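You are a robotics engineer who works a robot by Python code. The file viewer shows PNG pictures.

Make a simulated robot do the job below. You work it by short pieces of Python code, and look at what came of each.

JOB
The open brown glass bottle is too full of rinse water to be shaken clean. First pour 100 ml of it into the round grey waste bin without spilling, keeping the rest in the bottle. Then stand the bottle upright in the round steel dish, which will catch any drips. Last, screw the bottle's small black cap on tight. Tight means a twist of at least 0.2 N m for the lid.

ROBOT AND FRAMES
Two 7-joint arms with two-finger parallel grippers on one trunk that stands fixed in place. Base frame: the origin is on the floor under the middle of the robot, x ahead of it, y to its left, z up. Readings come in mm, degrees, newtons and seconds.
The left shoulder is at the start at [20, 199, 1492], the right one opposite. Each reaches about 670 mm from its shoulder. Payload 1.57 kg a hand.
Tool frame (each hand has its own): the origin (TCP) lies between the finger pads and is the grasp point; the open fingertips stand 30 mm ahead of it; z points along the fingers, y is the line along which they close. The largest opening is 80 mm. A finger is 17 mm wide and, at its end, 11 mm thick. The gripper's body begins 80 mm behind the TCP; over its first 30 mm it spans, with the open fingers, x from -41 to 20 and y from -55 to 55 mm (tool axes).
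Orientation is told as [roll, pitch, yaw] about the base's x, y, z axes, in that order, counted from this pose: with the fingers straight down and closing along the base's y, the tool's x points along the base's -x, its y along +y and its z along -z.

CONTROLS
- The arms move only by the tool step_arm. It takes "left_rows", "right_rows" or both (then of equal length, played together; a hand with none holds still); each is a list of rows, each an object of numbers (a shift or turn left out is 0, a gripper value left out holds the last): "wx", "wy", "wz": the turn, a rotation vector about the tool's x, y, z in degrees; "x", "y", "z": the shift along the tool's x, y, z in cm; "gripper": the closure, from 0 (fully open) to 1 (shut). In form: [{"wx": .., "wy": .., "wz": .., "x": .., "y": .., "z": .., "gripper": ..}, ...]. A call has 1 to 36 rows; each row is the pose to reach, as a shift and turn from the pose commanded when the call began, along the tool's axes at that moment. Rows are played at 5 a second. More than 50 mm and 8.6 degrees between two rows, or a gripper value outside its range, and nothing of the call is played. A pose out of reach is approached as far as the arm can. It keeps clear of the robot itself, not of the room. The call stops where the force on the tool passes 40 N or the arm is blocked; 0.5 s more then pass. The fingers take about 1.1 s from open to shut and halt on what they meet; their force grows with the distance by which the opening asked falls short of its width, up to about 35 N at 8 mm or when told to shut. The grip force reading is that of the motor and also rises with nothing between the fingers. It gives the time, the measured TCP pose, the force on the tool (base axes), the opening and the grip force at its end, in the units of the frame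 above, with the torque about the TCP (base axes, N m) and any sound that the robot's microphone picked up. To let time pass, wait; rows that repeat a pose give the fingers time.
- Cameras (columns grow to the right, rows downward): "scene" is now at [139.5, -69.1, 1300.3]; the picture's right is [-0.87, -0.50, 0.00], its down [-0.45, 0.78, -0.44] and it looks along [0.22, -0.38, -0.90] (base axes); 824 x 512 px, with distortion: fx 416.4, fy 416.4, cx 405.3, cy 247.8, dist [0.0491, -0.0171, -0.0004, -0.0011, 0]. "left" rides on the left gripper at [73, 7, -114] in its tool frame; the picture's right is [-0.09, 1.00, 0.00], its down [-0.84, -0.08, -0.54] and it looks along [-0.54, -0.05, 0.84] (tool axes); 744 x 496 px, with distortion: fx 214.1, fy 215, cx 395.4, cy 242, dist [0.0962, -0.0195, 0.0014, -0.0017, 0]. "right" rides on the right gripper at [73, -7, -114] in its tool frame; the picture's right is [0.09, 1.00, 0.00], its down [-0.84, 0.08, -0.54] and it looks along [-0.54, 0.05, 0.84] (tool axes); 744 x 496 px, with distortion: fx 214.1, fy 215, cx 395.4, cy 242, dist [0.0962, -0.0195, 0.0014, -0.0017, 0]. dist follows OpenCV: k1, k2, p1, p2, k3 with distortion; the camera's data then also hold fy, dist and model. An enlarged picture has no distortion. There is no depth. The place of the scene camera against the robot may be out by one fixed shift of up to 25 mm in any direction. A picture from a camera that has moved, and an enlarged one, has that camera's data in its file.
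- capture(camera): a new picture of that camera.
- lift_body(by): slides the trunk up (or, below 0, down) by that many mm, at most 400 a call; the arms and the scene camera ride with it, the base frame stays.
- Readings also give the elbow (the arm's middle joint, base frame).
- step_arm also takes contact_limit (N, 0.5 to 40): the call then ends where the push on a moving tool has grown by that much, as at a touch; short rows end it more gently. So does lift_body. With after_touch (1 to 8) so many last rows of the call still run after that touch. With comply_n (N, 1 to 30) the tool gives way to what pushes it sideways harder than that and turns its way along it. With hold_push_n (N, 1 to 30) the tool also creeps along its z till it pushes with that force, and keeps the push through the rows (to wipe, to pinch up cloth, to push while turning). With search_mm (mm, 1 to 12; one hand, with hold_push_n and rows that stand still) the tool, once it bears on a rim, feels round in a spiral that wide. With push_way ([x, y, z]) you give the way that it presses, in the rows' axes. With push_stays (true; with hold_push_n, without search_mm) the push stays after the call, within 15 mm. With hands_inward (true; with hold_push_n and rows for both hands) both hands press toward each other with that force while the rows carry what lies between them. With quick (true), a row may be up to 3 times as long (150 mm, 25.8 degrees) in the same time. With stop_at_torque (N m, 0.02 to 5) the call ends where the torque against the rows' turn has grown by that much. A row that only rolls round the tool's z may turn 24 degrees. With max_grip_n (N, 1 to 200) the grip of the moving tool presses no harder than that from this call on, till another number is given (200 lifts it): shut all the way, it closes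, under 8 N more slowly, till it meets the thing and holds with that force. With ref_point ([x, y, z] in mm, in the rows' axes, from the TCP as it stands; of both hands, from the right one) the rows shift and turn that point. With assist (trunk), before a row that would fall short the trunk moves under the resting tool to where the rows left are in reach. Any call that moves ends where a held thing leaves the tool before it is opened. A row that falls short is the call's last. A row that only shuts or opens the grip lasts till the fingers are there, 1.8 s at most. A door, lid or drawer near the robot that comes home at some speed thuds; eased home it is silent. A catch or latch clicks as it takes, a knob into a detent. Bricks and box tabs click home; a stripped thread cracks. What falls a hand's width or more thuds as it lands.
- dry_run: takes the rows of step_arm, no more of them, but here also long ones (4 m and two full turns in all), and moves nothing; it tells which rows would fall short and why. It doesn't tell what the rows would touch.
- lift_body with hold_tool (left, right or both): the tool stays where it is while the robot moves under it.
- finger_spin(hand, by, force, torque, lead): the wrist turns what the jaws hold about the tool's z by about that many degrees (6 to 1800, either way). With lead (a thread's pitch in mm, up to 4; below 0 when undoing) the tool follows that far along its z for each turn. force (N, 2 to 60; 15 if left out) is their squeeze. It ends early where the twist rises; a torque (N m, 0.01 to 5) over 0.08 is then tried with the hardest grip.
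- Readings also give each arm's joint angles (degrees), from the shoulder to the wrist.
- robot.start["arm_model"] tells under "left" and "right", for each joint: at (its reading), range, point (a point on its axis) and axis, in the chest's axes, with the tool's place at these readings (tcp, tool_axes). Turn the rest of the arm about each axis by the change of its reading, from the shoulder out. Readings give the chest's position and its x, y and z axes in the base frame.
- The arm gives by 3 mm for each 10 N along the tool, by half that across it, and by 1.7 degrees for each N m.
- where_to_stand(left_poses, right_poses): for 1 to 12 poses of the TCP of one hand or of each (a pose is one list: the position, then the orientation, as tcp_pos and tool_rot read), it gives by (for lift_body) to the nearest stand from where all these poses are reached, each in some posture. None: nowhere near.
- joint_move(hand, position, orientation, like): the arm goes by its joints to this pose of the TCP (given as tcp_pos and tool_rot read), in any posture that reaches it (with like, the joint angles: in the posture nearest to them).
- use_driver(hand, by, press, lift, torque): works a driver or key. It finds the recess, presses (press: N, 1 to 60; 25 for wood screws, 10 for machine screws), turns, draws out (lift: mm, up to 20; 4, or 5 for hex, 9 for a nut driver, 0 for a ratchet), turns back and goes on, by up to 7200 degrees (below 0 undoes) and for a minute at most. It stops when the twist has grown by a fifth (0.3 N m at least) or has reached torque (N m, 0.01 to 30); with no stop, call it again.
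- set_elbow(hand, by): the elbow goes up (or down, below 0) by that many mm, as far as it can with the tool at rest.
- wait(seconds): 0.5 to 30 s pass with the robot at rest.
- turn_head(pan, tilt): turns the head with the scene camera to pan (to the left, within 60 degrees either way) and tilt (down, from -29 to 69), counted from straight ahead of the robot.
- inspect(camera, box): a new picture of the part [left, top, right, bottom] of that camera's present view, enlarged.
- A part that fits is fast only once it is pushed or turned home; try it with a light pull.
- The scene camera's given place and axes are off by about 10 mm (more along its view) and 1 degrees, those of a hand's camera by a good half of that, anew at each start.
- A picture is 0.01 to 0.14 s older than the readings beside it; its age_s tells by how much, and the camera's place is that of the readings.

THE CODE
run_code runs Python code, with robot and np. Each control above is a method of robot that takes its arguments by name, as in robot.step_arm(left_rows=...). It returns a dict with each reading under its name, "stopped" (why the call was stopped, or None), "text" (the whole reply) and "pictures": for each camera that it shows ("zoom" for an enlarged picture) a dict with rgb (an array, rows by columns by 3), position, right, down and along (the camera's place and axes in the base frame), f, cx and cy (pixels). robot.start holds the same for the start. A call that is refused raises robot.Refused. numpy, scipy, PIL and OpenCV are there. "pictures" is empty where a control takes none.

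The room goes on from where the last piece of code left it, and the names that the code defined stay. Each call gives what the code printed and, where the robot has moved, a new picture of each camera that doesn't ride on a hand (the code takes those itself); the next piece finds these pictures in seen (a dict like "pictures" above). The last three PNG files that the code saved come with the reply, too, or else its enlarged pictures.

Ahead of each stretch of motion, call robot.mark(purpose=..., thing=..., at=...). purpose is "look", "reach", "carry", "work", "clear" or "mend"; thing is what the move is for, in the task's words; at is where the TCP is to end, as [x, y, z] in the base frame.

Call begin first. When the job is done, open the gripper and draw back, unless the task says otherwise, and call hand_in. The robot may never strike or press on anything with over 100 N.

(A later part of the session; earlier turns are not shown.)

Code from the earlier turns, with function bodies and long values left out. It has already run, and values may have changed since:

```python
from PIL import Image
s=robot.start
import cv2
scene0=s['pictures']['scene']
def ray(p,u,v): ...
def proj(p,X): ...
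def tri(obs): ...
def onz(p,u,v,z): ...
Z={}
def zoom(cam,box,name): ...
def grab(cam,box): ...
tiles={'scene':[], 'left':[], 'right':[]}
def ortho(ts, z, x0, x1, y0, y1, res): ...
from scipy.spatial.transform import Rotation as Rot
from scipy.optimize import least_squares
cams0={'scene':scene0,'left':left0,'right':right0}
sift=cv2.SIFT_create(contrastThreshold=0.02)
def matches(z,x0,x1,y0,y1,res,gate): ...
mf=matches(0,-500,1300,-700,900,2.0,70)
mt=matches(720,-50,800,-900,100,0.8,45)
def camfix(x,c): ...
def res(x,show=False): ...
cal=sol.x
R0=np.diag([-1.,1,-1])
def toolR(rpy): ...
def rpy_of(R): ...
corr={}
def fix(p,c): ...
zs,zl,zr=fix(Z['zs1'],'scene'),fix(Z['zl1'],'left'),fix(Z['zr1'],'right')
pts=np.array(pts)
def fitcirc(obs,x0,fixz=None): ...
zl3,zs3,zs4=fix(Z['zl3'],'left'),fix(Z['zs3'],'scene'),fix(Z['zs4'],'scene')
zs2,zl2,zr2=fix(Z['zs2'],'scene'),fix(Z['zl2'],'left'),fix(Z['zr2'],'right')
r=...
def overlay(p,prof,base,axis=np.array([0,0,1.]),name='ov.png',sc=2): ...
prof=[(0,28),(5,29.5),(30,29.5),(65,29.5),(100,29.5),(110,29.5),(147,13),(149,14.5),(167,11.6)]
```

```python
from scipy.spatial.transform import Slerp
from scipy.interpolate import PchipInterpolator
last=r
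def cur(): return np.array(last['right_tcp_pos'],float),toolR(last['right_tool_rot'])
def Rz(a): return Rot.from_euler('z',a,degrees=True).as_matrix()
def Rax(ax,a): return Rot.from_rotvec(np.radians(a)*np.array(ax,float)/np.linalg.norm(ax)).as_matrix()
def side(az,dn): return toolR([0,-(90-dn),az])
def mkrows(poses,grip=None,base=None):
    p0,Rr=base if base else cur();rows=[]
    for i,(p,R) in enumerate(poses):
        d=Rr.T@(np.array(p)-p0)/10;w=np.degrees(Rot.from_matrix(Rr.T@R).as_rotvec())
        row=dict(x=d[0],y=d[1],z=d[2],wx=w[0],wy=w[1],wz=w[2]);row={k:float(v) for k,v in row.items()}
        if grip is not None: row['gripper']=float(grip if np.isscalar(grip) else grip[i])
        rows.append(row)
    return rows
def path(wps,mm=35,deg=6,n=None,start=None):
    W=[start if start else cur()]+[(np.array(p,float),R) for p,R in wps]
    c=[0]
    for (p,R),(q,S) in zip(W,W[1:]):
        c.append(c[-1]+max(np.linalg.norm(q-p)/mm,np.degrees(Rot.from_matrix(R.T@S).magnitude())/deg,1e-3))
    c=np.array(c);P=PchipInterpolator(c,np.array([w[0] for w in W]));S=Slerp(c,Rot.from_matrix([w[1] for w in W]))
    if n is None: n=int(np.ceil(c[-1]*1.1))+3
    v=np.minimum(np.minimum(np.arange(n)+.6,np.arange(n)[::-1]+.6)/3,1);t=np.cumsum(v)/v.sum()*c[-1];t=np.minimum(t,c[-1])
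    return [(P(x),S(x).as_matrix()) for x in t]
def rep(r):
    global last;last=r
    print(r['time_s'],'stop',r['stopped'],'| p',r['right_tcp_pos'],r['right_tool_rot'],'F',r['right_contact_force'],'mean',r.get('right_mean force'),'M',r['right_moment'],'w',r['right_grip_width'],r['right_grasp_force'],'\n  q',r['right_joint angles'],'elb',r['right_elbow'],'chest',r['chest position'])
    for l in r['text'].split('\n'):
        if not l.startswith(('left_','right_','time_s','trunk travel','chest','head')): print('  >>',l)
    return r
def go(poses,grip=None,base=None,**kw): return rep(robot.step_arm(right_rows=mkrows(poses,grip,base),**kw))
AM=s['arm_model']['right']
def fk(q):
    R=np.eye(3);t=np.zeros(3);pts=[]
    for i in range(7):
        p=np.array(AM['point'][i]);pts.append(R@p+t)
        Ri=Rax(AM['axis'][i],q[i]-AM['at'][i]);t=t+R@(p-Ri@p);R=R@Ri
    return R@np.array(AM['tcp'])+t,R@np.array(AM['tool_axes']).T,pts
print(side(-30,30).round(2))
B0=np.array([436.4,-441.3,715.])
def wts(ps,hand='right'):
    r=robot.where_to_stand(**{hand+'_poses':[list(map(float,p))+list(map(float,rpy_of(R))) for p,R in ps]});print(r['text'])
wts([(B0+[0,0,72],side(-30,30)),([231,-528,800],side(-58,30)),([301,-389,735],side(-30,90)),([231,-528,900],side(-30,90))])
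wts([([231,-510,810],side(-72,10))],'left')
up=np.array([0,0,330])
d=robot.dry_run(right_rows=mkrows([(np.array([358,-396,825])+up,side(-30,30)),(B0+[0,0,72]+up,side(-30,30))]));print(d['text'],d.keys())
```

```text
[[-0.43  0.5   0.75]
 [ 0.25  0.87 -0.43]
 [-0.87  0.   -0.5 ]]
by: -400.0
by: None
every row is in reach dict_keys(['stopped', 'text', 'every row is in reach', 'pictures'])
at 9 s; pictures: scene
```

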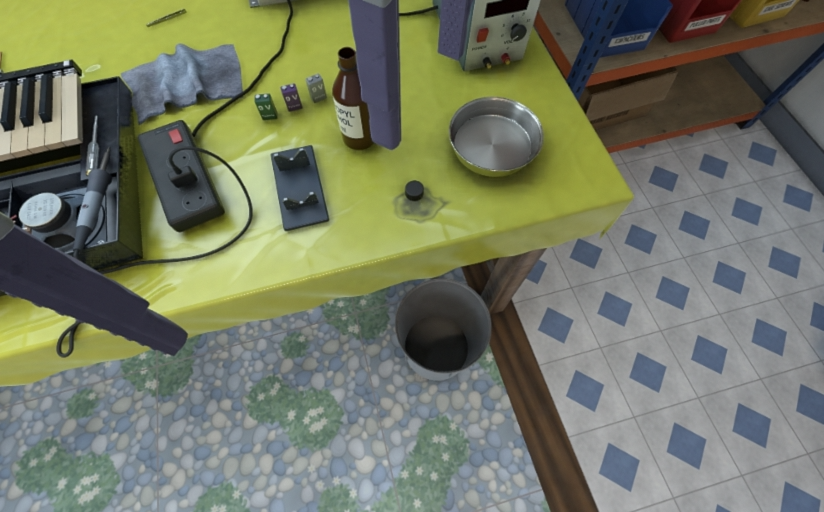

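```python
def vol_model(wall=1.3,R=29.6,Hb=108,Hs=150,H=168,rn=11.8):
    h=np.arange(3,H,0.25)+.125
    r_=np.interp(h,[0,Hb,Hs,H],[R,R,rn,rn])-wall
    def V(th):
        t=np.radians(th);lip=H*np.cos(t)-(rn-wall)*np.sin(t)
        x=np.clip((lip-h*np.cos(t))/max(np.sin(t),1e-6)/r_,-1,1)
        return (r_**2*(np.arcsin(x)+x*np.sqrt(1-x*x)+np.pi/2)).sum()*.25/1000
    return V
V=vol_model()
print([(t,round(V(t))) for t in [1,30,45,55,60,65,70,72,74,76,78,80,82,84,86,88,90,95]])
lo,hi=np.array(AM['range']).T
def ik(p,R,zc,q0,w=0.02):
    def f(q):
        pp,RR,_=fk(q);return np.r_[pp+[0,0,zc]-p,np.degrees(Rot.from_matrix(RR@R.T).as_rotvec())*4,w*(q-q0)]
    so=least_squares(f,np.clip(q0,lo+.1,hi-.1),bounds=(lo,hi));return so.x,np.linalg.norm(so.fun[:6])
def sim(poses,zc,q,every=4):
    for i,(p,R) in enumerate(poses):
        q,e=ik(p,R,zc,q);pts=fk(q)[2]
        if i%every==0 or i==len(poses)-1: print(np.round(p),q.round(),round(e,1),'elb',(pts[3]+[0,0,zc]).round(),'wr',(pts[5]+[0,0,zc]).round())
    return q
np.set_printoptions(suppress=True,linewidth=200)
up=np.array([0,0,380.])
P1=path([(np.array([358,-396,825])+up,side(-30,30)),(B0+[0,0,72]+up,side(-30,30))])
q=sim(P1,1491,np.array(last['right_joint angles']))
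print('carry')
P2=path([(B0+[-10,5,120],side(-30,30)),([280,-400,835],side(-42,30)),([130,-320,800],side(-55,30))],start=(B0+[0,0,72],side(-30,30)))
q2=sim(P2,1111,q,3)
P3=path([([130,-320,600],side(-60,30))],start=P2[-1]);q3=sim(P3,1111,q2)
print(robot.dry_run(right_rows=mkrows(P1[::3]+[P1[-1]]+[(p+up,R) for p,R in P2+P3[::2]]))['text'])
```

```text
[(1, 324), (30, 321), (45, 320), (55, 317), (60, 312), (65, 303), (70, 287), (72, 278), (74, 266), (76, 251), (78, 231), (80, 207), (82, 183), (84, 157), (86, 131), (88, 106), (90, 82), (95, 29)]
[ 226. -267. 1107.] [ -7.  46. -16. 120.  41. -94.  32.] 0.0 elb [  25. -367. 1318.] wr [ 223. -265. 1317.]
[ 240. -295. 1166.] [-21.  51.   1. 137.  35. -91.  41.] 0.0 elb [  -9. -386. 1342.] wr [ 182. -275. 1367.]
[ 281. -335. 1197.] [-28.  47.   9. 139.  19. -80.  45.] 0.0 elb [ -32. -378. 1339.] wr [ 169. -286. 1368.]
[ 338. -380. 1205.] [-23.  39.   7. 126.  -2. -63.  51.] 0.0 elb [ -28. -351. 1311.] wr [ 188. -300. 1328.]
[ 417. -431. 1179.] [ -3.  36.  -0.  96.  -7. -46.  51.] 0.0 elb [  37. -339. 1296.] wr [ 259. -340. 1284.]
[ 436. -441. 1167.] [  4.  35.  -3.  86.  -6. -41.  50.] 0.0 elb [  58. -336. 1297.] wr [ 279. -350. 1272.]
carry
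[ 436. -441.  795.] [  3.  36.  -2.  88.  -5. -43.  50.] 0.0 elb [  57. -339.  919.] wr [ 279. -350.  900.]
[ 410. -431.  835.] [ -3.  38.   2. 105.  -4. -56.  51.] 0.0 elb [  35. -348.  923.] wr [ 256. -334.  940.]
[ 310. -409.  835.] [-27.  29.  11. 129. -16. -64.  57.] 0.0 elb [ -49. -321.  916.] wr [ 170. -293.  940.]
[ 223. -376.  829.] [-45.  16.   8. 142. -35. -65.  64.] 0.0 elb [-123. -267.  930.] wr [  98. -244.  934.]
[ 148. -333.  807.] [-60.   2.  -4. 142. -63. -58.  80.] 0.0 elb [-174. -204.  969.] wr [  40. -187.  912.]
[ 130. -320.  800.] [-64.  -1.  -8. 140. -71. -57.  87.] 0.0 elb [-182. -190.  981.] wr [  26. -171.  905.]
[ 130. -320.  794.] [-63.  -1.  -8. 138. -71. -57.  88.] 0.0 elb [-181. -190.  979.] wr [  26. -171.  899.]
[ 130. -320.  700.] [-50.  -2.  -6. 110. -79. -54. 107.] 0.0 elb [-146. -188.  937.] wr [  32. -167.  805.]
[ 130. -320.  606.] [-32.  -1.  -8.  72. -89. -56. 131.] 0.0 elb [ -84. -191.  894.] wr [  39. -163.  711.]
[ 130. -320.  600.] [-30.  -1.  -8.  69. -90. -56. 133.] 0.0 elb [ -79. -191.  892.] wr [  39. -163.  705.]
every row is in reach
at 9 s; pictures: scene
```

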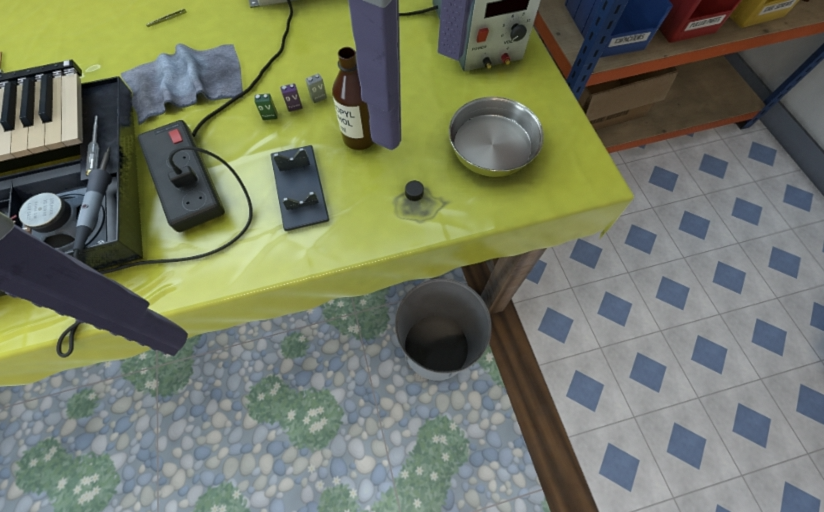

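```python
G=B0+[0,0,70]
robot.mark(purpose='reach',thing='brown glass bottle',at=list(map(float,G)))
up=np.array([0,0,340.])
go(path([(np.array([358,-396,830])+up,side(-30,30))]),0)
rep(robot.lift_body(by=-340))
def cap(cam,name):
    p=robot.capture(camera=cam)['pictures'][cam];Z[name]=p;Image.fromarray(p['rgb']).save(name+'.png');return p
p=cap('right','r1');pose_r1=cur()
overlay(fix(p,'right'),prof,B0,name='ov1.png')
```

```text
12.7 stop None | p [358.1, -395.6, 1170.7] [-0.4, -59.8, -29.8] F [0.3, 0.4, -0.4] mean None M [-0.02, 0.05, -0.01] w 79.9 0.1 
  q [-18.4, 31.1, 3.5, 112.0, -14.8, -49.0, 55.2] elb [-21.5, -324.6, 1290.0] chest [0.4, 0.3, 1490.8]
  >> right joints allow a turn about the tool's z of: [120.0, -290.0]
17.3 stop None | p [358.2, -395.9, 831.1] [-0.3, -59.8, -29.6] F [-0.3, -0.3, -0.9] mean None M [0.02, 0.02, 0.03] w 79.9 0.1 
  q [-18.5, 31.6, 3.2, 112.0, -14.9, -49.0, 55.8] elb [-19.3, -323.4, 950.6] chest [0.1, 0.1, 1151.8]
at 17 s; pictures: scene, r1.png, ov1.png
```

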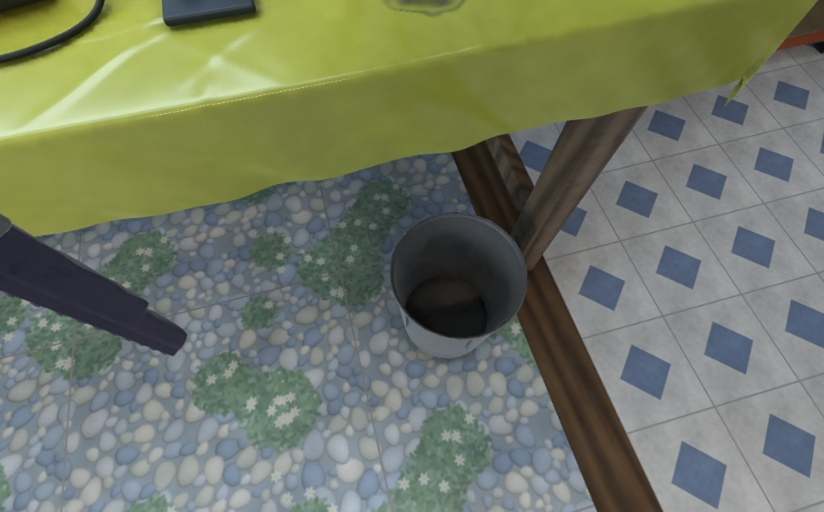

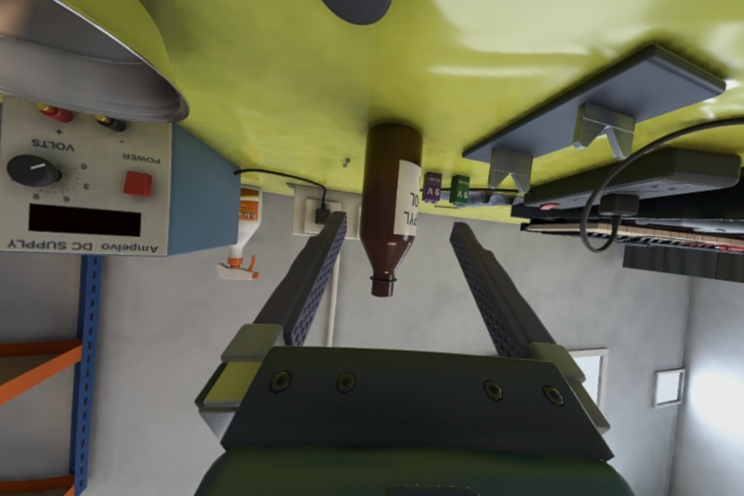

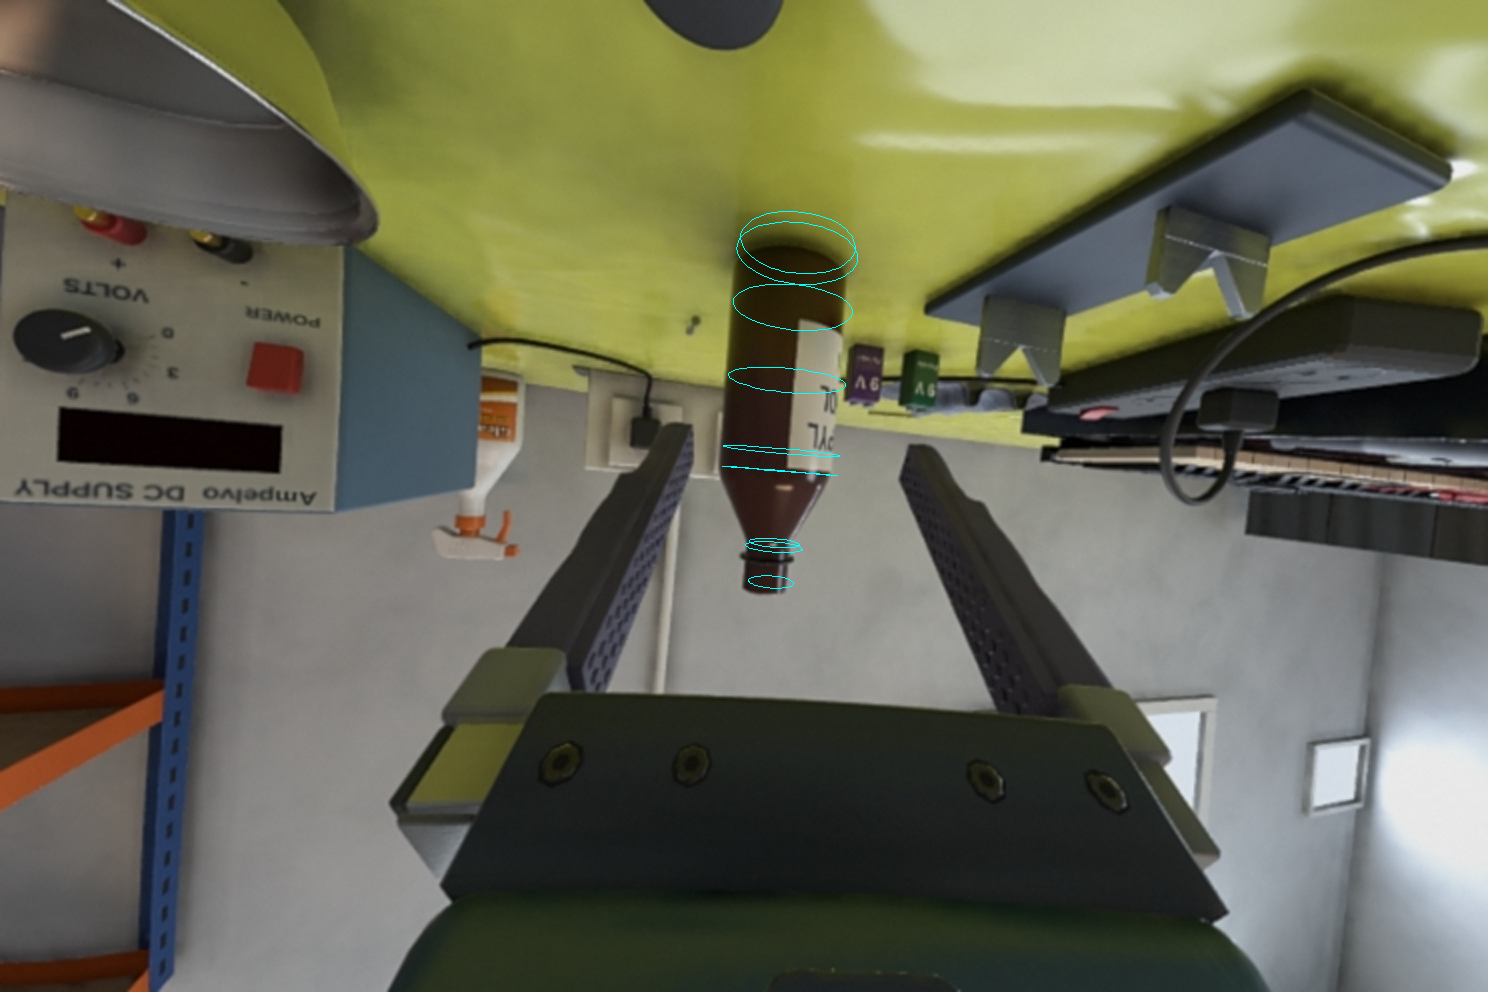

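```python
print(proj(zs,[[234.9,-214.2,1071.9],[217.9,-214.2,1071.9],[217.9,-225.2,1071.9]]))
p0_,R0_=cur()
tips=np.array([[8.5,-40,30],[8.5,40,30],[-8.5,-40,30],[-8.5,40,30],[8.5,-51,30],[8.5,51,30]])
print(proj(fix(Z['r1'],'right'),p0_+tips@R0_.T));print(proj(Z['r1'],p0_+tips@R0_.T))
print('cam in tool',R0_.T@(Z['r1']['position']-p0_),toolR(s['right_tool_rot']).T@(right0['position']-s['right_tcp_pos']))
zoom('right',[300,110,500,305],'zr3')
zoom('right',[0,80,260,270],'zr4')
zoom('right',[450,30,744,230],'zr5')
```

```text
[[295.02540554 243.39592605]
 [353.07514568 269.18435627]
 [374.1509132  239.42323266]]
[[336.32221605 207.08457923]
 [450.55603417 217.01085275]
 [337.63355347 228.83642048]
 [445.24136827 237.54334202]
 [319.70149905 205.53241733]
 [465.96009891 218.24710148]]
[[340.20226769 202.7081355 ]
 [449.74700786 212.22371905]
 [341.38790453 223.73010511]
 [444.68995271 232.17667457]
 [324.38362921 201.21714871]
 [464.58688879 213.40131629]]
cam in tool [  72.41485706   -5.76723756 -115.44659998] [  73.41105831   -6.47468075 -116.18887652]
zr3 (500, 744, 3) 564.1 359.9 336.5
zr4 (500, 744, 3) 601.2 1046.0 424.9
zr5 (500, 744, 3) 574.1 -121.1 530.6
at 17 s; pictures: zr3.png, zr4.png, zr5.png
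```

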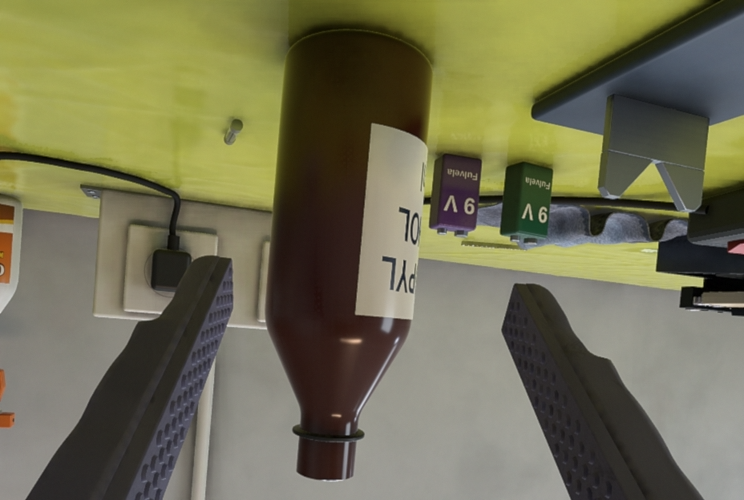

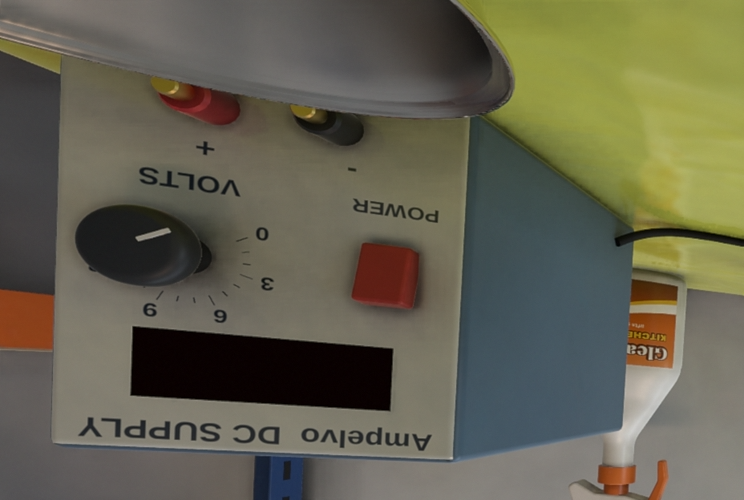

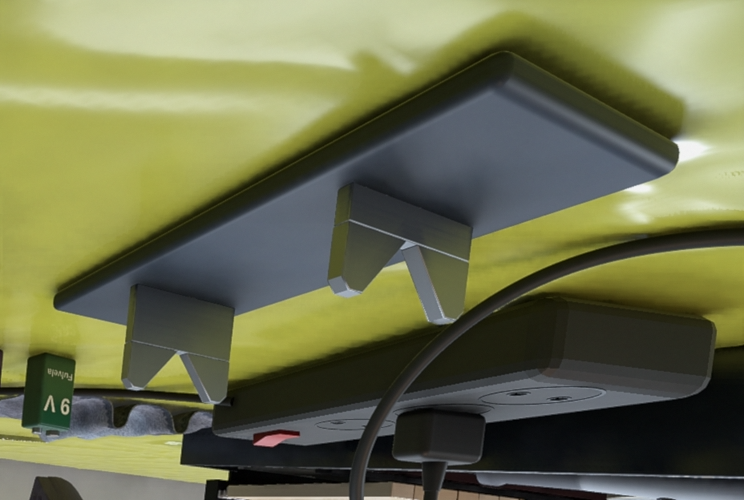

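```python
views={'scene':('scene',scene0),'left':('left',left0),'right':('right',right0)}
tiles['scene2']=[grab('scene',[x,y,x+224,y+137]) for x in range(0,624,200) for y in range(125,392,125)]
tiles['left2']=[grab('left',[x,y,x+190,y+127]) for x in range(170,600,170) for y in range(0,300,115)]
views['scene2']=('scene',tiles['scene2'][0]);views['left2']=('left',tiles['left2'][0])
def matches2(pairs,z,x0,x1,y0,y1,res,gate):
    F={}
    for c in set(sum(map(list,pairs),[])):
        g=cv2.cvtColor(ortho(tiles[c],z,x0,x1,y0,y1,res),cv2.COLOR_RGB2GRAY)
        kp,de=sift.detectAndCompute(g,None)
        F[c]=(np.array([[x1-k.pt[1]*res,y1-k.pt[0]*res,z] for k in kp]),de)
    out=[]
    for a,b in pairs:
        n=0
        for m1,m2 in cv2.BFMatcher().knnMatch(F[a][1],F[b][1],k=2):
            Pa,Pb=F[a][0][m1.queryIdx],F[b][0][m1.trainIdx]
            if m1.distance<0.6*m2.distance and np.linalg.norm(Pa-Pb)<gate: out.append((a,b,Pa,Pb));n+=1
        print(a,b,n)
    return out
mf2=matches2([('scene','scene2'),('left','left2'),('scene2','left2')],0,-300,1000,-700,700,2.0,50)
MF=mf[::10]+mf2[::8];MT=[m for m in mt if 'right' in m[:2]]+mt[:696:15]
zv={'zs1':'scene','zs3':'scene','zl3':'left','zl1':'left','zr1':'right','zr3':'right2','zr4':'right2','zr5':'right2'}
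views['right2']=('right',Z['r1'])
man=[[('zs3',452,289),('zl3',354,211),('zr3',355,314)],[('zs3',470,427),('zl3',480,103),('zr3',371,123)],
 [('zs1',600,44),('zr4',205,148)],[('zs1',547,55),('zr4',352,170)],
 [('zs1',120,397),('zr5',348,293)],[('zs1',57,412),('zr5',445,321)],[('zs1',96,418),('zr5',408,245)],[('zs1',98,290),('zr5',133,386)],[('zs1',35,302),('zr5',212,402)],
 [('zs3',399,57),('zl3',176,411),('zr3',325,475)]]
vn=list(views)
def axes(p): return np.array([p['right'],p['down'],p['along']]).T
def vcorr(x,v):
    c,p=views[v];i=['scene','left','right'].index(c)*6;A=axes(p);j=18+6*vn.index(v)
    return A@x[i:i+3]+x[j:j+3],Rot.from_rotvec(np.radians(A@x[i+3:i+6]+x[j+3:j+6])).as_matrix()
manr=[[(zv[n],ray(Z[n],u,v)[1]) for n,u,v in m] for m in man]
Rs=toolR(s['right_tool_rot']);ps=np.array(s['right_tcp_pos']);pl=np.array(s['left_tcp_pos'])
known=[('right2',ray(Z['zr3'],232,282)[1],pose_r1[0]+pose_r1[1]@[0,-40,30]),('right2',ray(Z['zr3'],508,307)[1],pose_r1[0]+pose_r1[1]@[0,40,30]),
 ('right',ray(right0,346.5,220.5)[1],ps+Rs@[0,-40,30]),('right',ray(right0,452,230)[1],ps+Rs@[0,40,30]),
 ('left',ray(left0,348,230)[1],pl+R0@[0,-40,30]),('left',ray(left0,450.5,219.5)[1],pl+R0@[0,40,30]),
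 ('scene',ray(Z['zs1'],324,290)[1],ps+Rs@[8,50,30]),('scene',ray(Z['zs1'],268,267)[1],ps+Rs@[-8,50,30]),('scene',ray(Z['zs1'],431,53)[1],ps+Rs@[-8,-40,30])]
def res2(x,show=False):
    C={v:vcorr(x,v) for v in views};O={v:views[v][1]['position'] for v in views}
    def rr(v,d): d=C[v][1]@d;return O[v]+C[v][0],d/np.linalg.norm(d)
    r1=[];r2=[];r3=[];r4=[]
    for a,b,Pa,Pb in MF:
        oa,da=rr(a,Pa-O[a]);ob,db=rr(b,Pb-O[b]);r1+=list(((oa-da*oa[2]/da[2])-(ob-db*ob[2]/db[2]))[:2]/2)
    for a,b,Pa,Pb in MT:
        oa,da=rr(a,Pa-O[a]);ob,db=rr(b,Pb-O[b]);n=np.cross(ob-oa,da);r2.append(n@db/np.linalg.norm(n)*650)
    for m in manr:
        rs=[rr(v,d) for v,d in m];Ms=[np.eye(3)-np.outer(d,d) for o,d in rs]
        X=np.linalg.solve(sum(Ms),sum(M@o for M,(o,d) in zip(Ms,rs)))
        if show: print(X.round(1))
        for M,(o,d) in zip(Ms,rs): r3+=list(M@(X-o)/.5)
    for v,d,X in known:
        o,d=rr(v,d);r4+=list((np.eye(3)-np.outer(d,d))@(X-o)/1.0)
    if show: print([np.median(np.abs(a)).round(2) for a in (r1,r2,r3)],np.abs(r3).max(),np.round(r4,1))
    sig=np.array([18]*3+[.7]*3+([3.5]*3+[.45]*3)*2+([.4]*3+[.1]*3)*len(vn))
    return np.r_[r1,r2,r3,r4,x/sig]
sol=least_squares(res2,np.zeros(18+6*len(vn)),loss='soft_l1',max_nfev=40);res2(sol.x,True)
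print(sol.x.reshape(-1,6).round(2));print(np.sqrt(np.diag(np.linalg.inv(sol.jac.T@sol.jac)))[:18].reshape(3,6).round(2))
```

```text
scene scene2 710
left left2 787
scene2 left2 406
[ 410.5 -429.7  822. ]
[ 410.7 -429.9  754.5]
[ 290.3 -730.3  753.7]
[ 320.1 -701.   753.3]
[ 422.  -300.6  755.1]
[ 448.8 -272.8  755.5]
[ 434.5 -286.9  739.3]
[ 473.6 -354.4  766.5]
[ 501.9 -326.6  767.2]
[ 433.  -448.8  888.8]
[np.float64(0.09), np.float64(0.1), np.float64(0.25)] 0.8018018972679766 [ 0.5  0.5  0.2 -0.1 -0.4 -0.2  0.7  1.   0.2  0.4 -0.6 -0.  -0.6  0.7 -0.5  0.7 -0.6  0.2 -0.5 -0.2 -0.1 -1.1 -0.7 -0.  -0.3  0.3 -0.5]
[[10.33 11.38 12.52 -0.41  0.06  0.44]
 [-4.49 -1.08 -9.47  0.54  0.3   0.1 ]
 [-5.09 -4.07 -2.95  0.47  0.31 -0.13]
 [ 0.07  0.05 -0.12  0.03  0.01 -0.  ]
 [-0.33 -0.01  0.19 -0.02  0.04  0.02]
 [ 0.14 -0.04 -0.06 -0.01 -0.01 -0.02]
 [-0.08 -0.05  0.12 -0.02 -0.01 -0.  ]
 [ 0.26 -0.02 -0.16  0.03 -0.02 -0.02]
 [-0.13  0.08 -0.12 -0.01  0.04  0.03]]
[[0.86 0.93 1.22 0.13 0.12 0.15]
 [0.85 0.83 1.13 0.14 0.13 0.13]
 [0.66 0.61 0.88 0.13 0.14 0.14]]
at 17 s; pictures: 088_zoom.png, 089_zoom.png, 090_zoom.png
```

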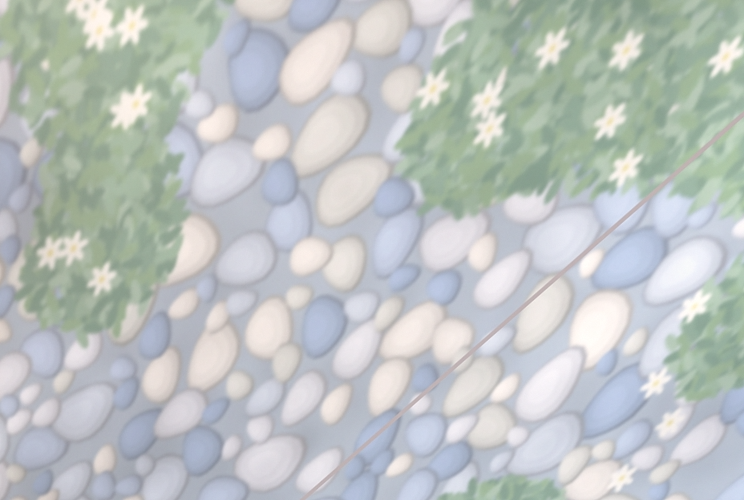

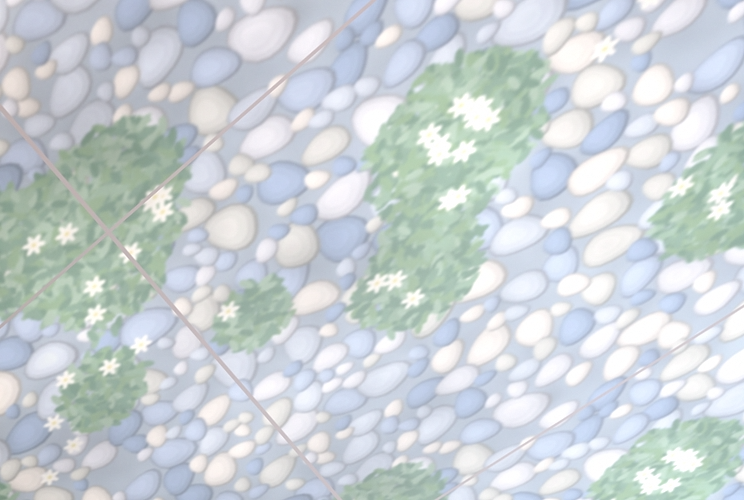

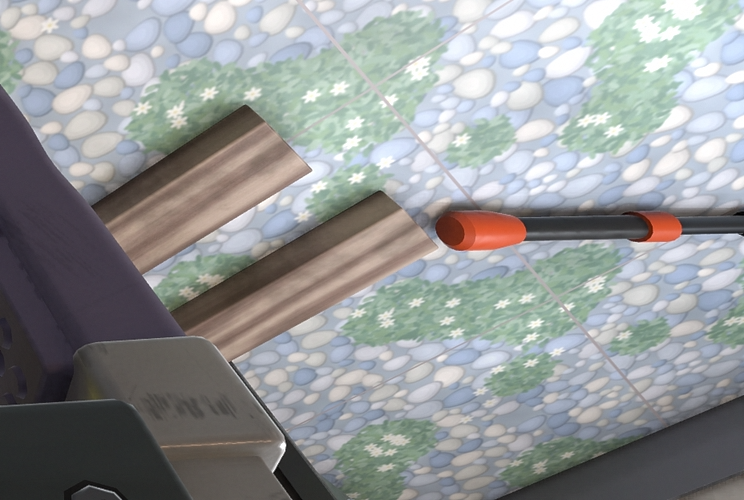

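```python
cal2=sol.x.copy()
for i,c in enumerate(['scene','left','right']):
    corr[c]=(cal2[6*i:6*i+3],Rot.from_rotvec(np.radians(cal2[6*i+3:6*i+6])).as_matrix())
def F(n): return fix(Z[n],{'s':'scene','l':'left','r':'right'}[n.lstrip('z')[0]])
zs,zl,zr,zl3,zs3,zs4,zs2,zl2,zr2,zr3=[F(n) for n in 'zs1 zl1 zr1 zl3 zs3 zs4 zs2 zl2 zr2 zr3'.split()]
pts=[]
for a,b,Pa,Pb in mt:
    if 'right' in (a,b):
        X,e=tri([(fix(cams0[a],a),*proj(cams0[a],Pa)[0]),(fix(cams0[b],b),*proj(cams0[b],Pb)[0])])
        if e[0]<.5: pts.append(X[2])
print(np.sort(pts)[5:45])
print('cap top',tri([(zs,373.5,383),(zl,478,226),(zr,432.5,235)]))
print('dish c',tri([(zs,567,275),(zl,297,166),(zr,278,146.5)]))
print('mouth',fitcirc([(zl3,[(130,397),(150,381),(185,387),(215,409),(223,427),(200,442),(165,436),(140,417)]),(zs3,[(360,58),(372,38),(400,30),(428,39),(438,56),(425,77),(398,85),(370,76)])],[439,-445,878,12]))
print('base',fitcirc([(zl3,[(455,51),(480,48),(520,56),(555,77),(580,105),(591,135)]),(zs3,[(382,452),(400,472),(440,484),(480,479),(510,462)]),(zr3,[(290,48),(310,34),(350,29),(400,39),(428,60)])],[439,-445,716,28]))
print('dish rim',fitcirc([(zs,[(460,250),(490,187),(570,160),(650,190),(690,262),(660,320),(585,343),(500,313)]),(zl,[(161,120),(205,78),(280,103),(340,160),(361,218),(315,254),(240,232),(180,175)]),(zr,[(167,105),(225,47),(290,72),(335,122),(349,175),(290,234),(225,212),(180,155)]),(F('zr4'),[(0,38),(200,87),(400,117),(490,113),(515,85),(490,33)])],[235,-535,755,75]))
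print('dish floor',fitcirc([(zs,[(472,270),(500,222),(565,204),(630,227),(659,280),(640,325)]),(zl,[(213,125),(225,96),(240,181),(290,222),(335,232)]),(zr,[(204,115),(215,80),(250,65),(230,180),(295,215),(335,197)])],[235,-535,718,62]))
print('bin rim',fitcirc([(zs2,[(212,240),(260,112),(380,67),(500,113),(564,245),(520,358),(400,413),(270,362)]),(zl2,[(191,210),(230,115),(310,84),(410,122),(470,205),(488,285),(450,380),(370,413),(270,380),(210,295)]),(zr2,[(215,170),(260,105),(340,73),(440,108),(500,200),(509,265),(480,360),(420,420)]),(fix(seen['scene'],'scene'),[(391,270),(460,213),(528,278),(460,340)])],[190,-350,300,115]))
B0=np.array([433,-448.8,720.5])
prof=[(0,28),(4,29.5),(30,29.5),(65,29.5),(105,29.5),(148,11.8),(151,14.7),(168,11.8)]
overlay(zr3,prof,B0,name='ov1.png')
```

```text
[714.9 716.1 718.4 718.6 719.  719.1 719.4 719.4 719.7 719.8 719.8 719.9 720.1 720.7 721.1 721.2 722.  722.  722.1 722.2 722.2 722.3 722.3 722.5 722.7 722.8 723.  723.  723.3 723.5 723.6 723.7 723.9
 723.9 723.9 724.1 724.5 724.5 724.6 724.8]
cap top (array([ 297.9, -396.9,  732.4]), [1.9, 1.3, 0.7])
dish c (array([ 227.7, -538. ,  731. ]), [2.2, 1.5, 0.9])
mouth (array([ 436.9, -453.8,  884.4,   11.9]), np.float64(0.48))
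base (array([ 434.5, -449.9,  722.3,   29.1]), np.float64(0.53))
dish rim (array([ 227.5, -536.6,  762.3,   74.5]), np.float64(1.95))
dish floor (array([ 227.8, -539.9,  729.6,   63.3]), np.float64(3.31))
bin rim (array([ 186.9, -360. ,  265.4,  119.8]), np.float64(4.22))
at 17 s; pictures: ov1.png
```

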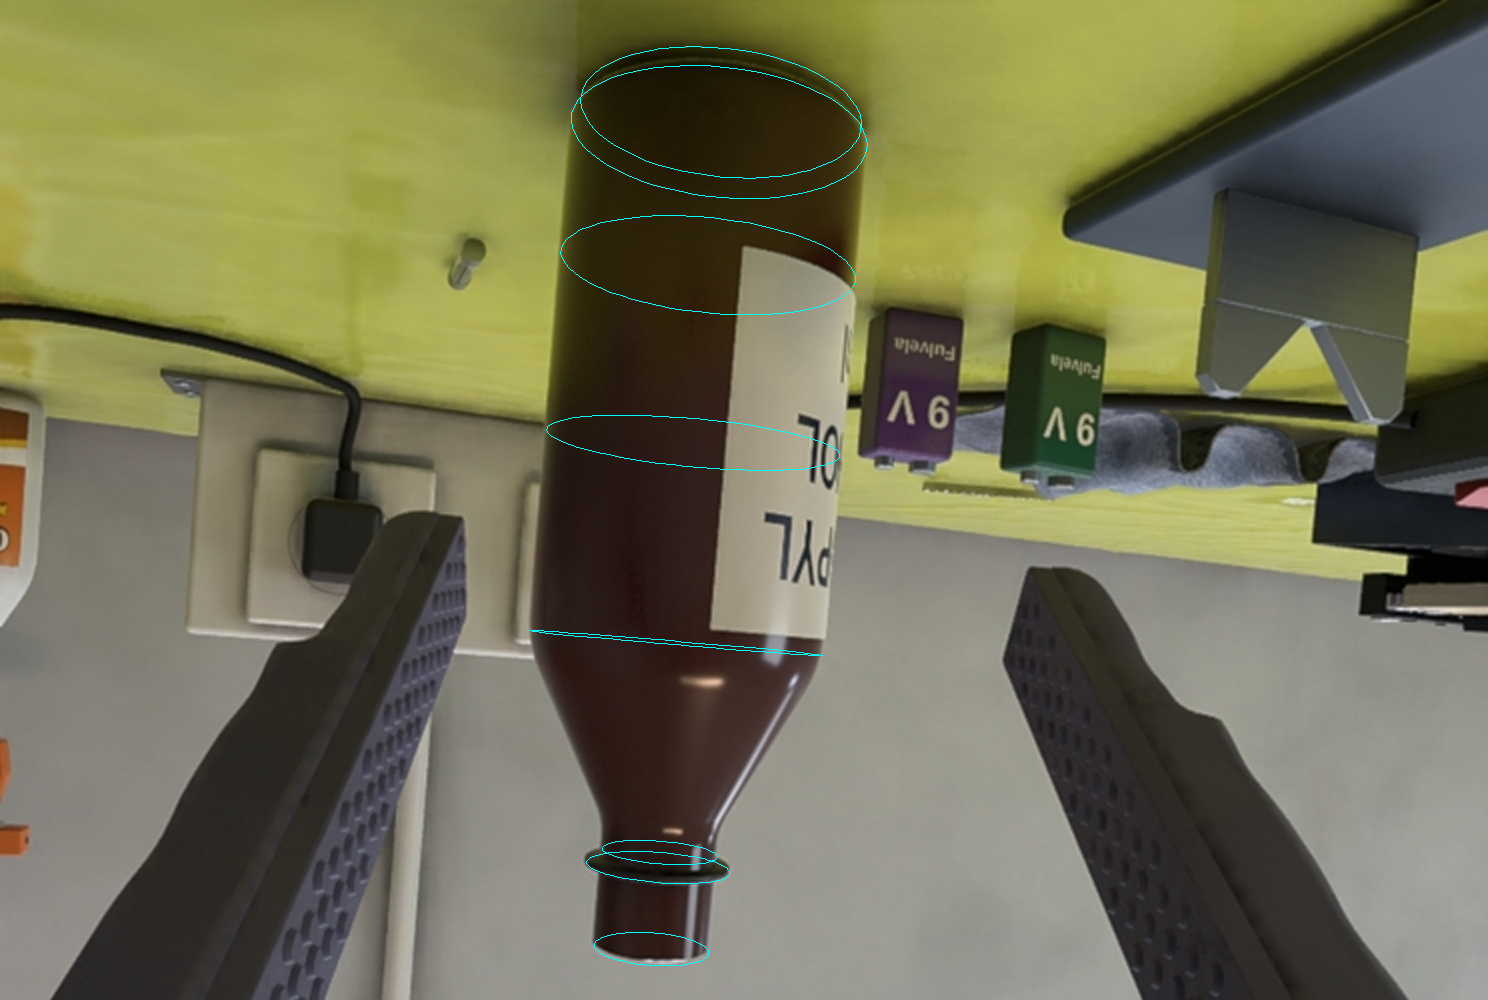

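```python
B0=np.array([433.6,-449.2,721.])
G=B0+[0,0,68]
robot.mark(purpose='reach',thing='brown glass bottle',at=list(map(float,G)))
Rg=side(-30,30)
f_=np.array([np.cos(np.radians(-30)),np.sin(np.radians(-30)),0])
P=path([(G-f_*55+[0,0,25],Rg),(G,Rg)],mm=20)
go(P,0)
p=cap('right','r2');overlay(fix(p,'right'),prof,B0,name='ov1.png')
```

```text
19.5 stop None | p [434.3, -449.1, 789.4] [0.6, -60.0, -30.3] F [0.6, -0.2, -0.3] mean None M [0.01, 0.01, 0.02] w 79.9 0.1 
  q [5.1, 31.7, -3.1, 74.7, -12.3, -30.5, 53.4] elb [63.0, -322.1, 950.9] chest [0.1, 0.1, 1152.0]
  >> right joints allow a turn about the tool's z of: [310.0, -320.0]
at 19 s; pictures: scene, r2.png, ov1.png
```

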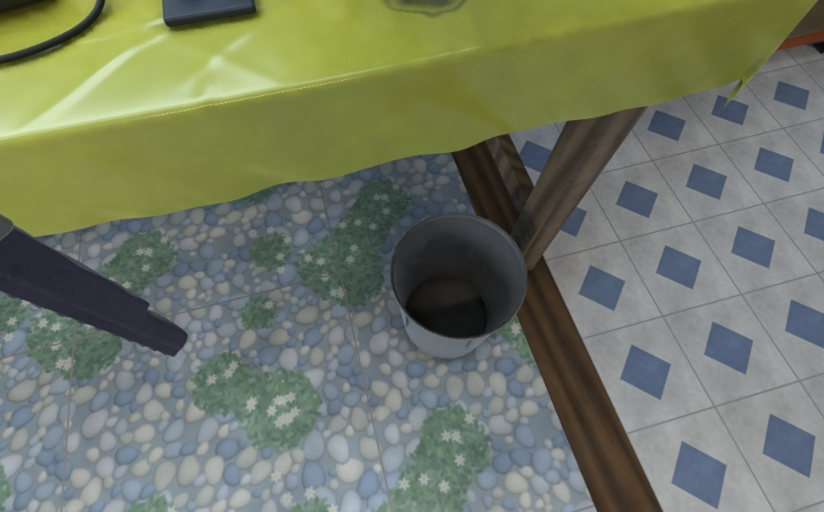

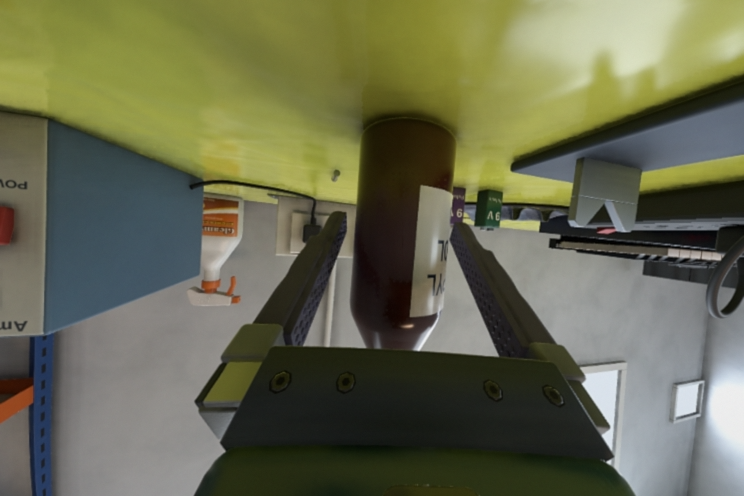

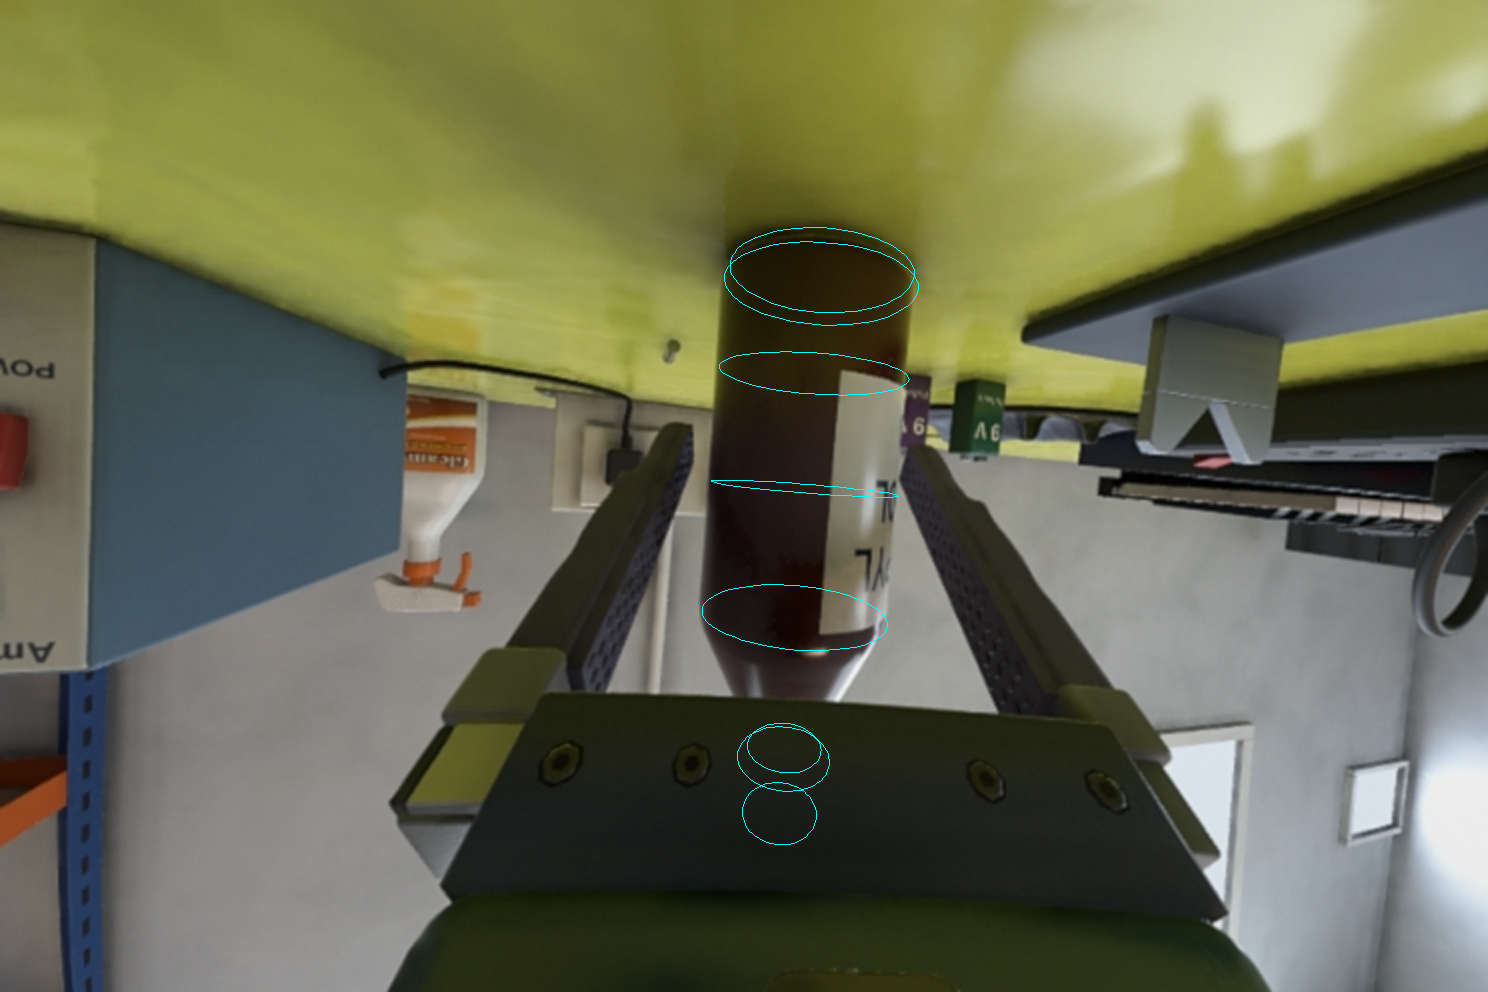

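```python
rep(robot.step_arm(right_rows=[{'gripper':1.0}]))
pg,Rgm=cur()
a_t=Rgm.T@np.array([0,0,1.]);a_t[1]=0;a_t/=np.linalg.norm(a_t);hg=pg[2]-721
print(a_t,hg)
cap('right','r3')
daz=35;dvec=Rz(daz)@[1,0,0];kax=np.cross([0,0,1],dvec)
def pourpose(th,lip):
    Rt=Rax(kax,th);R=Rt@side(-30,30)
    return np.array(lip,float)-Rt@(np.array([0,0,168-hg])+11*dvec),R
P2=path([(G+[-3,2,30],Rg),(G+[-50,20,50],side(-32,30)),([250,-385,835],side(-42,30)),([140,-325,810],side(-50,30)),([120,-325,750],side(-52,30)),([115,-335,670],side(-54,30))],mm=26)
print(len(P2))
q2=sim(P2,1152,np.array(last['right_joint angles']))
dn=np.array([0,0,280.])
P3=path([pourpose(50,[163,-363,400]),pourpose(70,[163,-363,355]),pourpose(95,[163,-363,340])],start=(P2[-1][0]-dn,P2[-1][1]))
print('pour');q3=sim(P3,872,q2)
print(robot.dry_run(right_rows=mkrows(P2[::2]+[(p+dn,R) for p,R in P3[::2]]))['text'])
sc2=fix(seen['scene'],'scene');sc1=fix(scene0,'scene')
print('edge',[((lambda P:round((P[0]-P[1])/2**.5))(onz(sc2,u,v,721))) for u,v in [(100,122),(300,85),(470,50)]])
print('hem corner',tri([(sc1,601,236),(sc2,726,105)]))
for uv in [(300,181),(440,153),(560,121)]:
    o,d=ray(sc2,*uv);nn=np.array([1,-1,0])/2**.5;print([(o+d*(k-o@nn)/(d@nn)).round() for k in (380,400)])
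for uv in [(300,301),(400,283),(480,261)]:
    o,d=ray(sc1,*uv);print([(o+d*(k-o@nn)/(d@nn)).round() for k in (380,400)])
```

```text
21.0 stop None | p [434.0, -449.3, 789.4] [0.5, -60.0, -30.3] F [-0.9, -0.1, 0.7] mean [0.1, 0.08, 0.14] M [0.01, -0.04, 0.04] w 59.4 35.2 
  q [5.1, 31.8, -3.1, 74.7, -12.2, -30.5, 53.3] elb [63.0, -322.1, 950.9] chest [0.1, 0.1, 1152.0]
  >> right joints allow a turn about the tool's z of: [310.0, -320.0]
[-0.86603365  0.         -0.49998572] 68.39999999999998
25
[ 434. -449.  795.] [  5.  33.  -3.  77. -11. -32.  53.] 0.0 elb [  62. -328.  953.] wr [ 276. -359.  900.]
[ 387. -430.  839.] [-10.  35.   3. 103.  -9. -48.  54.] 0.0 elb [  10. -339.  956.] wr [ 232. -334.  944.]
[ 302. -403.  837.] [-29.  25.   9. 123. -22. -54.  59.] 0.0 elb [ -63. -304.  952.] wr [ 159. -291.  942.]
[ 216. -367.  832.] [-47.  10.   7. 134. -41. -52.  67.] 0.0 elb [-134. -243.  972.] wr [  86. -241.  937.]
[ 142. -325.  811.] [-61.  -5.  -1. 132. -70. -43.  87.] 0.0 elb [-175. -176. 1013.] wr [  24. -186.  916.]
[ 118. -326.  728.] [-53.  -5.  -0. 106. -87. -43. 113.] 0.0 elb [-154. -180.  986.] wr [   7. -182.  833.]
[ 115. -335.  670.] [-42.  -1.  -1.  84. -94. -46. 129.] 0.0 elb [-120. -194.  956.] wr [   8. -188.  775.]
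pour
[ 115. -337.  389.] [-42.  -1.  -1.  84. -94. -46. 128.] 0.0 elb [-120. -194.  676.] wr [   8. -190.  495.]
[ 110. -370.  373.] [-40.   2.   4.  81. -87. -40. 108.] 0.0 elb [-112. -208.  671.] wr [  14. -224.  489.]
[ 102. -398.  356.] [-36.   5.   6.  76. -79. -39.  84.] 0.0 elb [-100. -222.  665.] wr [  21. -249.  480.]
[  91. -414.  340.] [-31.   6.   6.  67. -77. -43.  65.] 0.0 elb [ -78. -225.  654.] wr [  32. -254.  463.]
[  83. -419.  333.] [-18.   3.   5.  48. -82. -56.  55.] 0.0 elb [ -29. -214.  637.] wr [  57. -236.  433.]
[  83. -419.  357.] [-12.   1.   6.  41. -85. -68.  42.] 0.0 elb [  -5. -206.  633.] wr [  78. -221.  427.]
[  83. -419.  360.] [-12.   1.   6.  41. -85. -69.  41.] 0.0 elb [  -4. -205.  633.] wr [  79. -221.  427.]
every row is in reach
edge [391, 390, 391]
hem corner (array([ -17.8, -578.5,  562.9]), [1.4, 1.4])
[array([ 322., -215.,  625.]), array([ 338., -228.,  599.])]
[array([ 226., -311.,  620.]), array([ 235., -331.,  593.])]
[array([ 140., -398.,  626.]), array([ 140., -425.,  600.])]
[array([ 369., -168.,  674.]), array([ 390., -176.,  624.])]
[array([ 258., -279.,  639.]), array([ 269., -297.,  586.])]
[array([ 160., -378.,  644.]), array([ 162., -403.,  591.])]
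at 21 s; pictures: scene, r3.png
```

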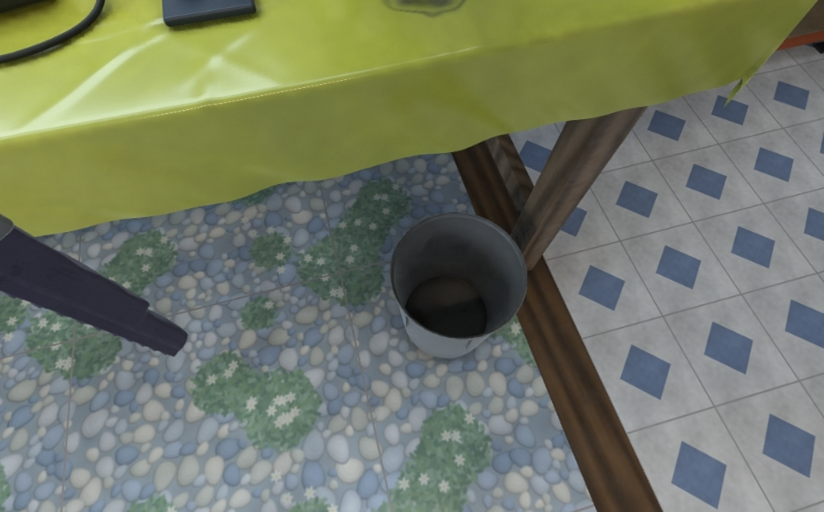

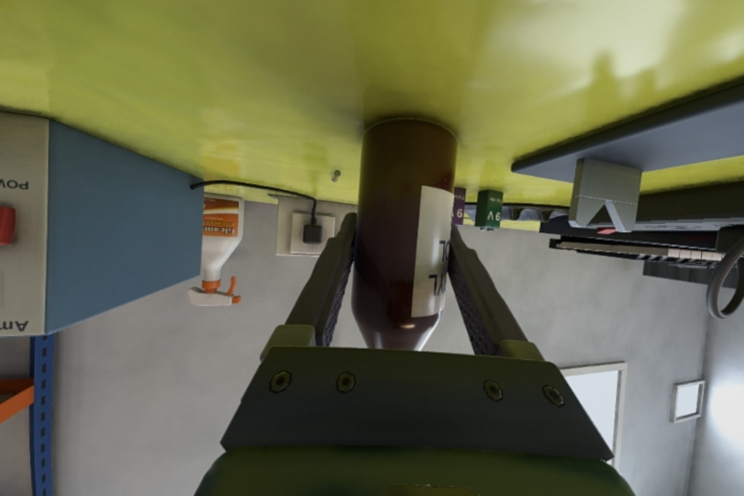

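```python
robot.mark(purpose='carry',thing='brown glass bottle',at=[115,-335,410])
P2=path([(G+[-3,2,30],Rg),(G+[-50,20,50],side(-32,30)),([250,-385,835],side(-42,30)),([140,-325,812],side(-50,30)),([120,-325,755],side(-52,30)),([115,-335,690],side(-54,30))],mm=24)
print(len(P2))
r=go(P2)
if r['stopped'] is None and np.linalg.norm(cur()[0]-[115,-335,690])<8:
    rep(robot.lift_body(by=-280))
    rep(robot.wait(seconds=8))
    cap('right','r4');cap('left','l4')
```

```text
25
26.5 stop None | p [115.7, -334.3, 688.8] [-0.2, -59.8, -54.1] F [-0.6, 0.2, -4.2] mean None M [0.0, 0.0, 0.02] w 59.4 35.1 
  q [-45.1, -3.1, 0.4, 91.3, -92.2, -44.2, 123.5] elb [-131.5, -189.9, 965.1] chest [0.0, 0.3, 1152.1]
  >> right joints allow a turn about the tool's z of: [40.0, -230.0]
30.4 stop None | p [114.8, -334.0, 409.6] [-0.3, -59.8, -54.1] F [-0.5, 0.4, -5.0] mean None M [0.0, -0.01, -0.04] w 59.4 34.9 
  q [-45.4, -2.6, -0.2, 91.6, -91.6, -44.9, 123.4] elb [-132.1, -189.8, 687.0] chest [-0.7, 0.5, 872.3]
38.5 stop None | p [115.3, -334.4, 408.6] [-0.2, -59.8, -54.1] F [-0.8, 1.0, -4.5] mean [0.0, 0.05, -4.38] M [0.01, 0.03, 0.03] w 59.4 34.9 
  q [-45.2, -2.6, -0.3, 91.3, -91.7, -44.9, 123.6] elb [-134.0, -187.9, 685.4] chest [-0.7, 0.5, 872.4]
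at 38 s; pictures: scene, r4.png, l4.png
```

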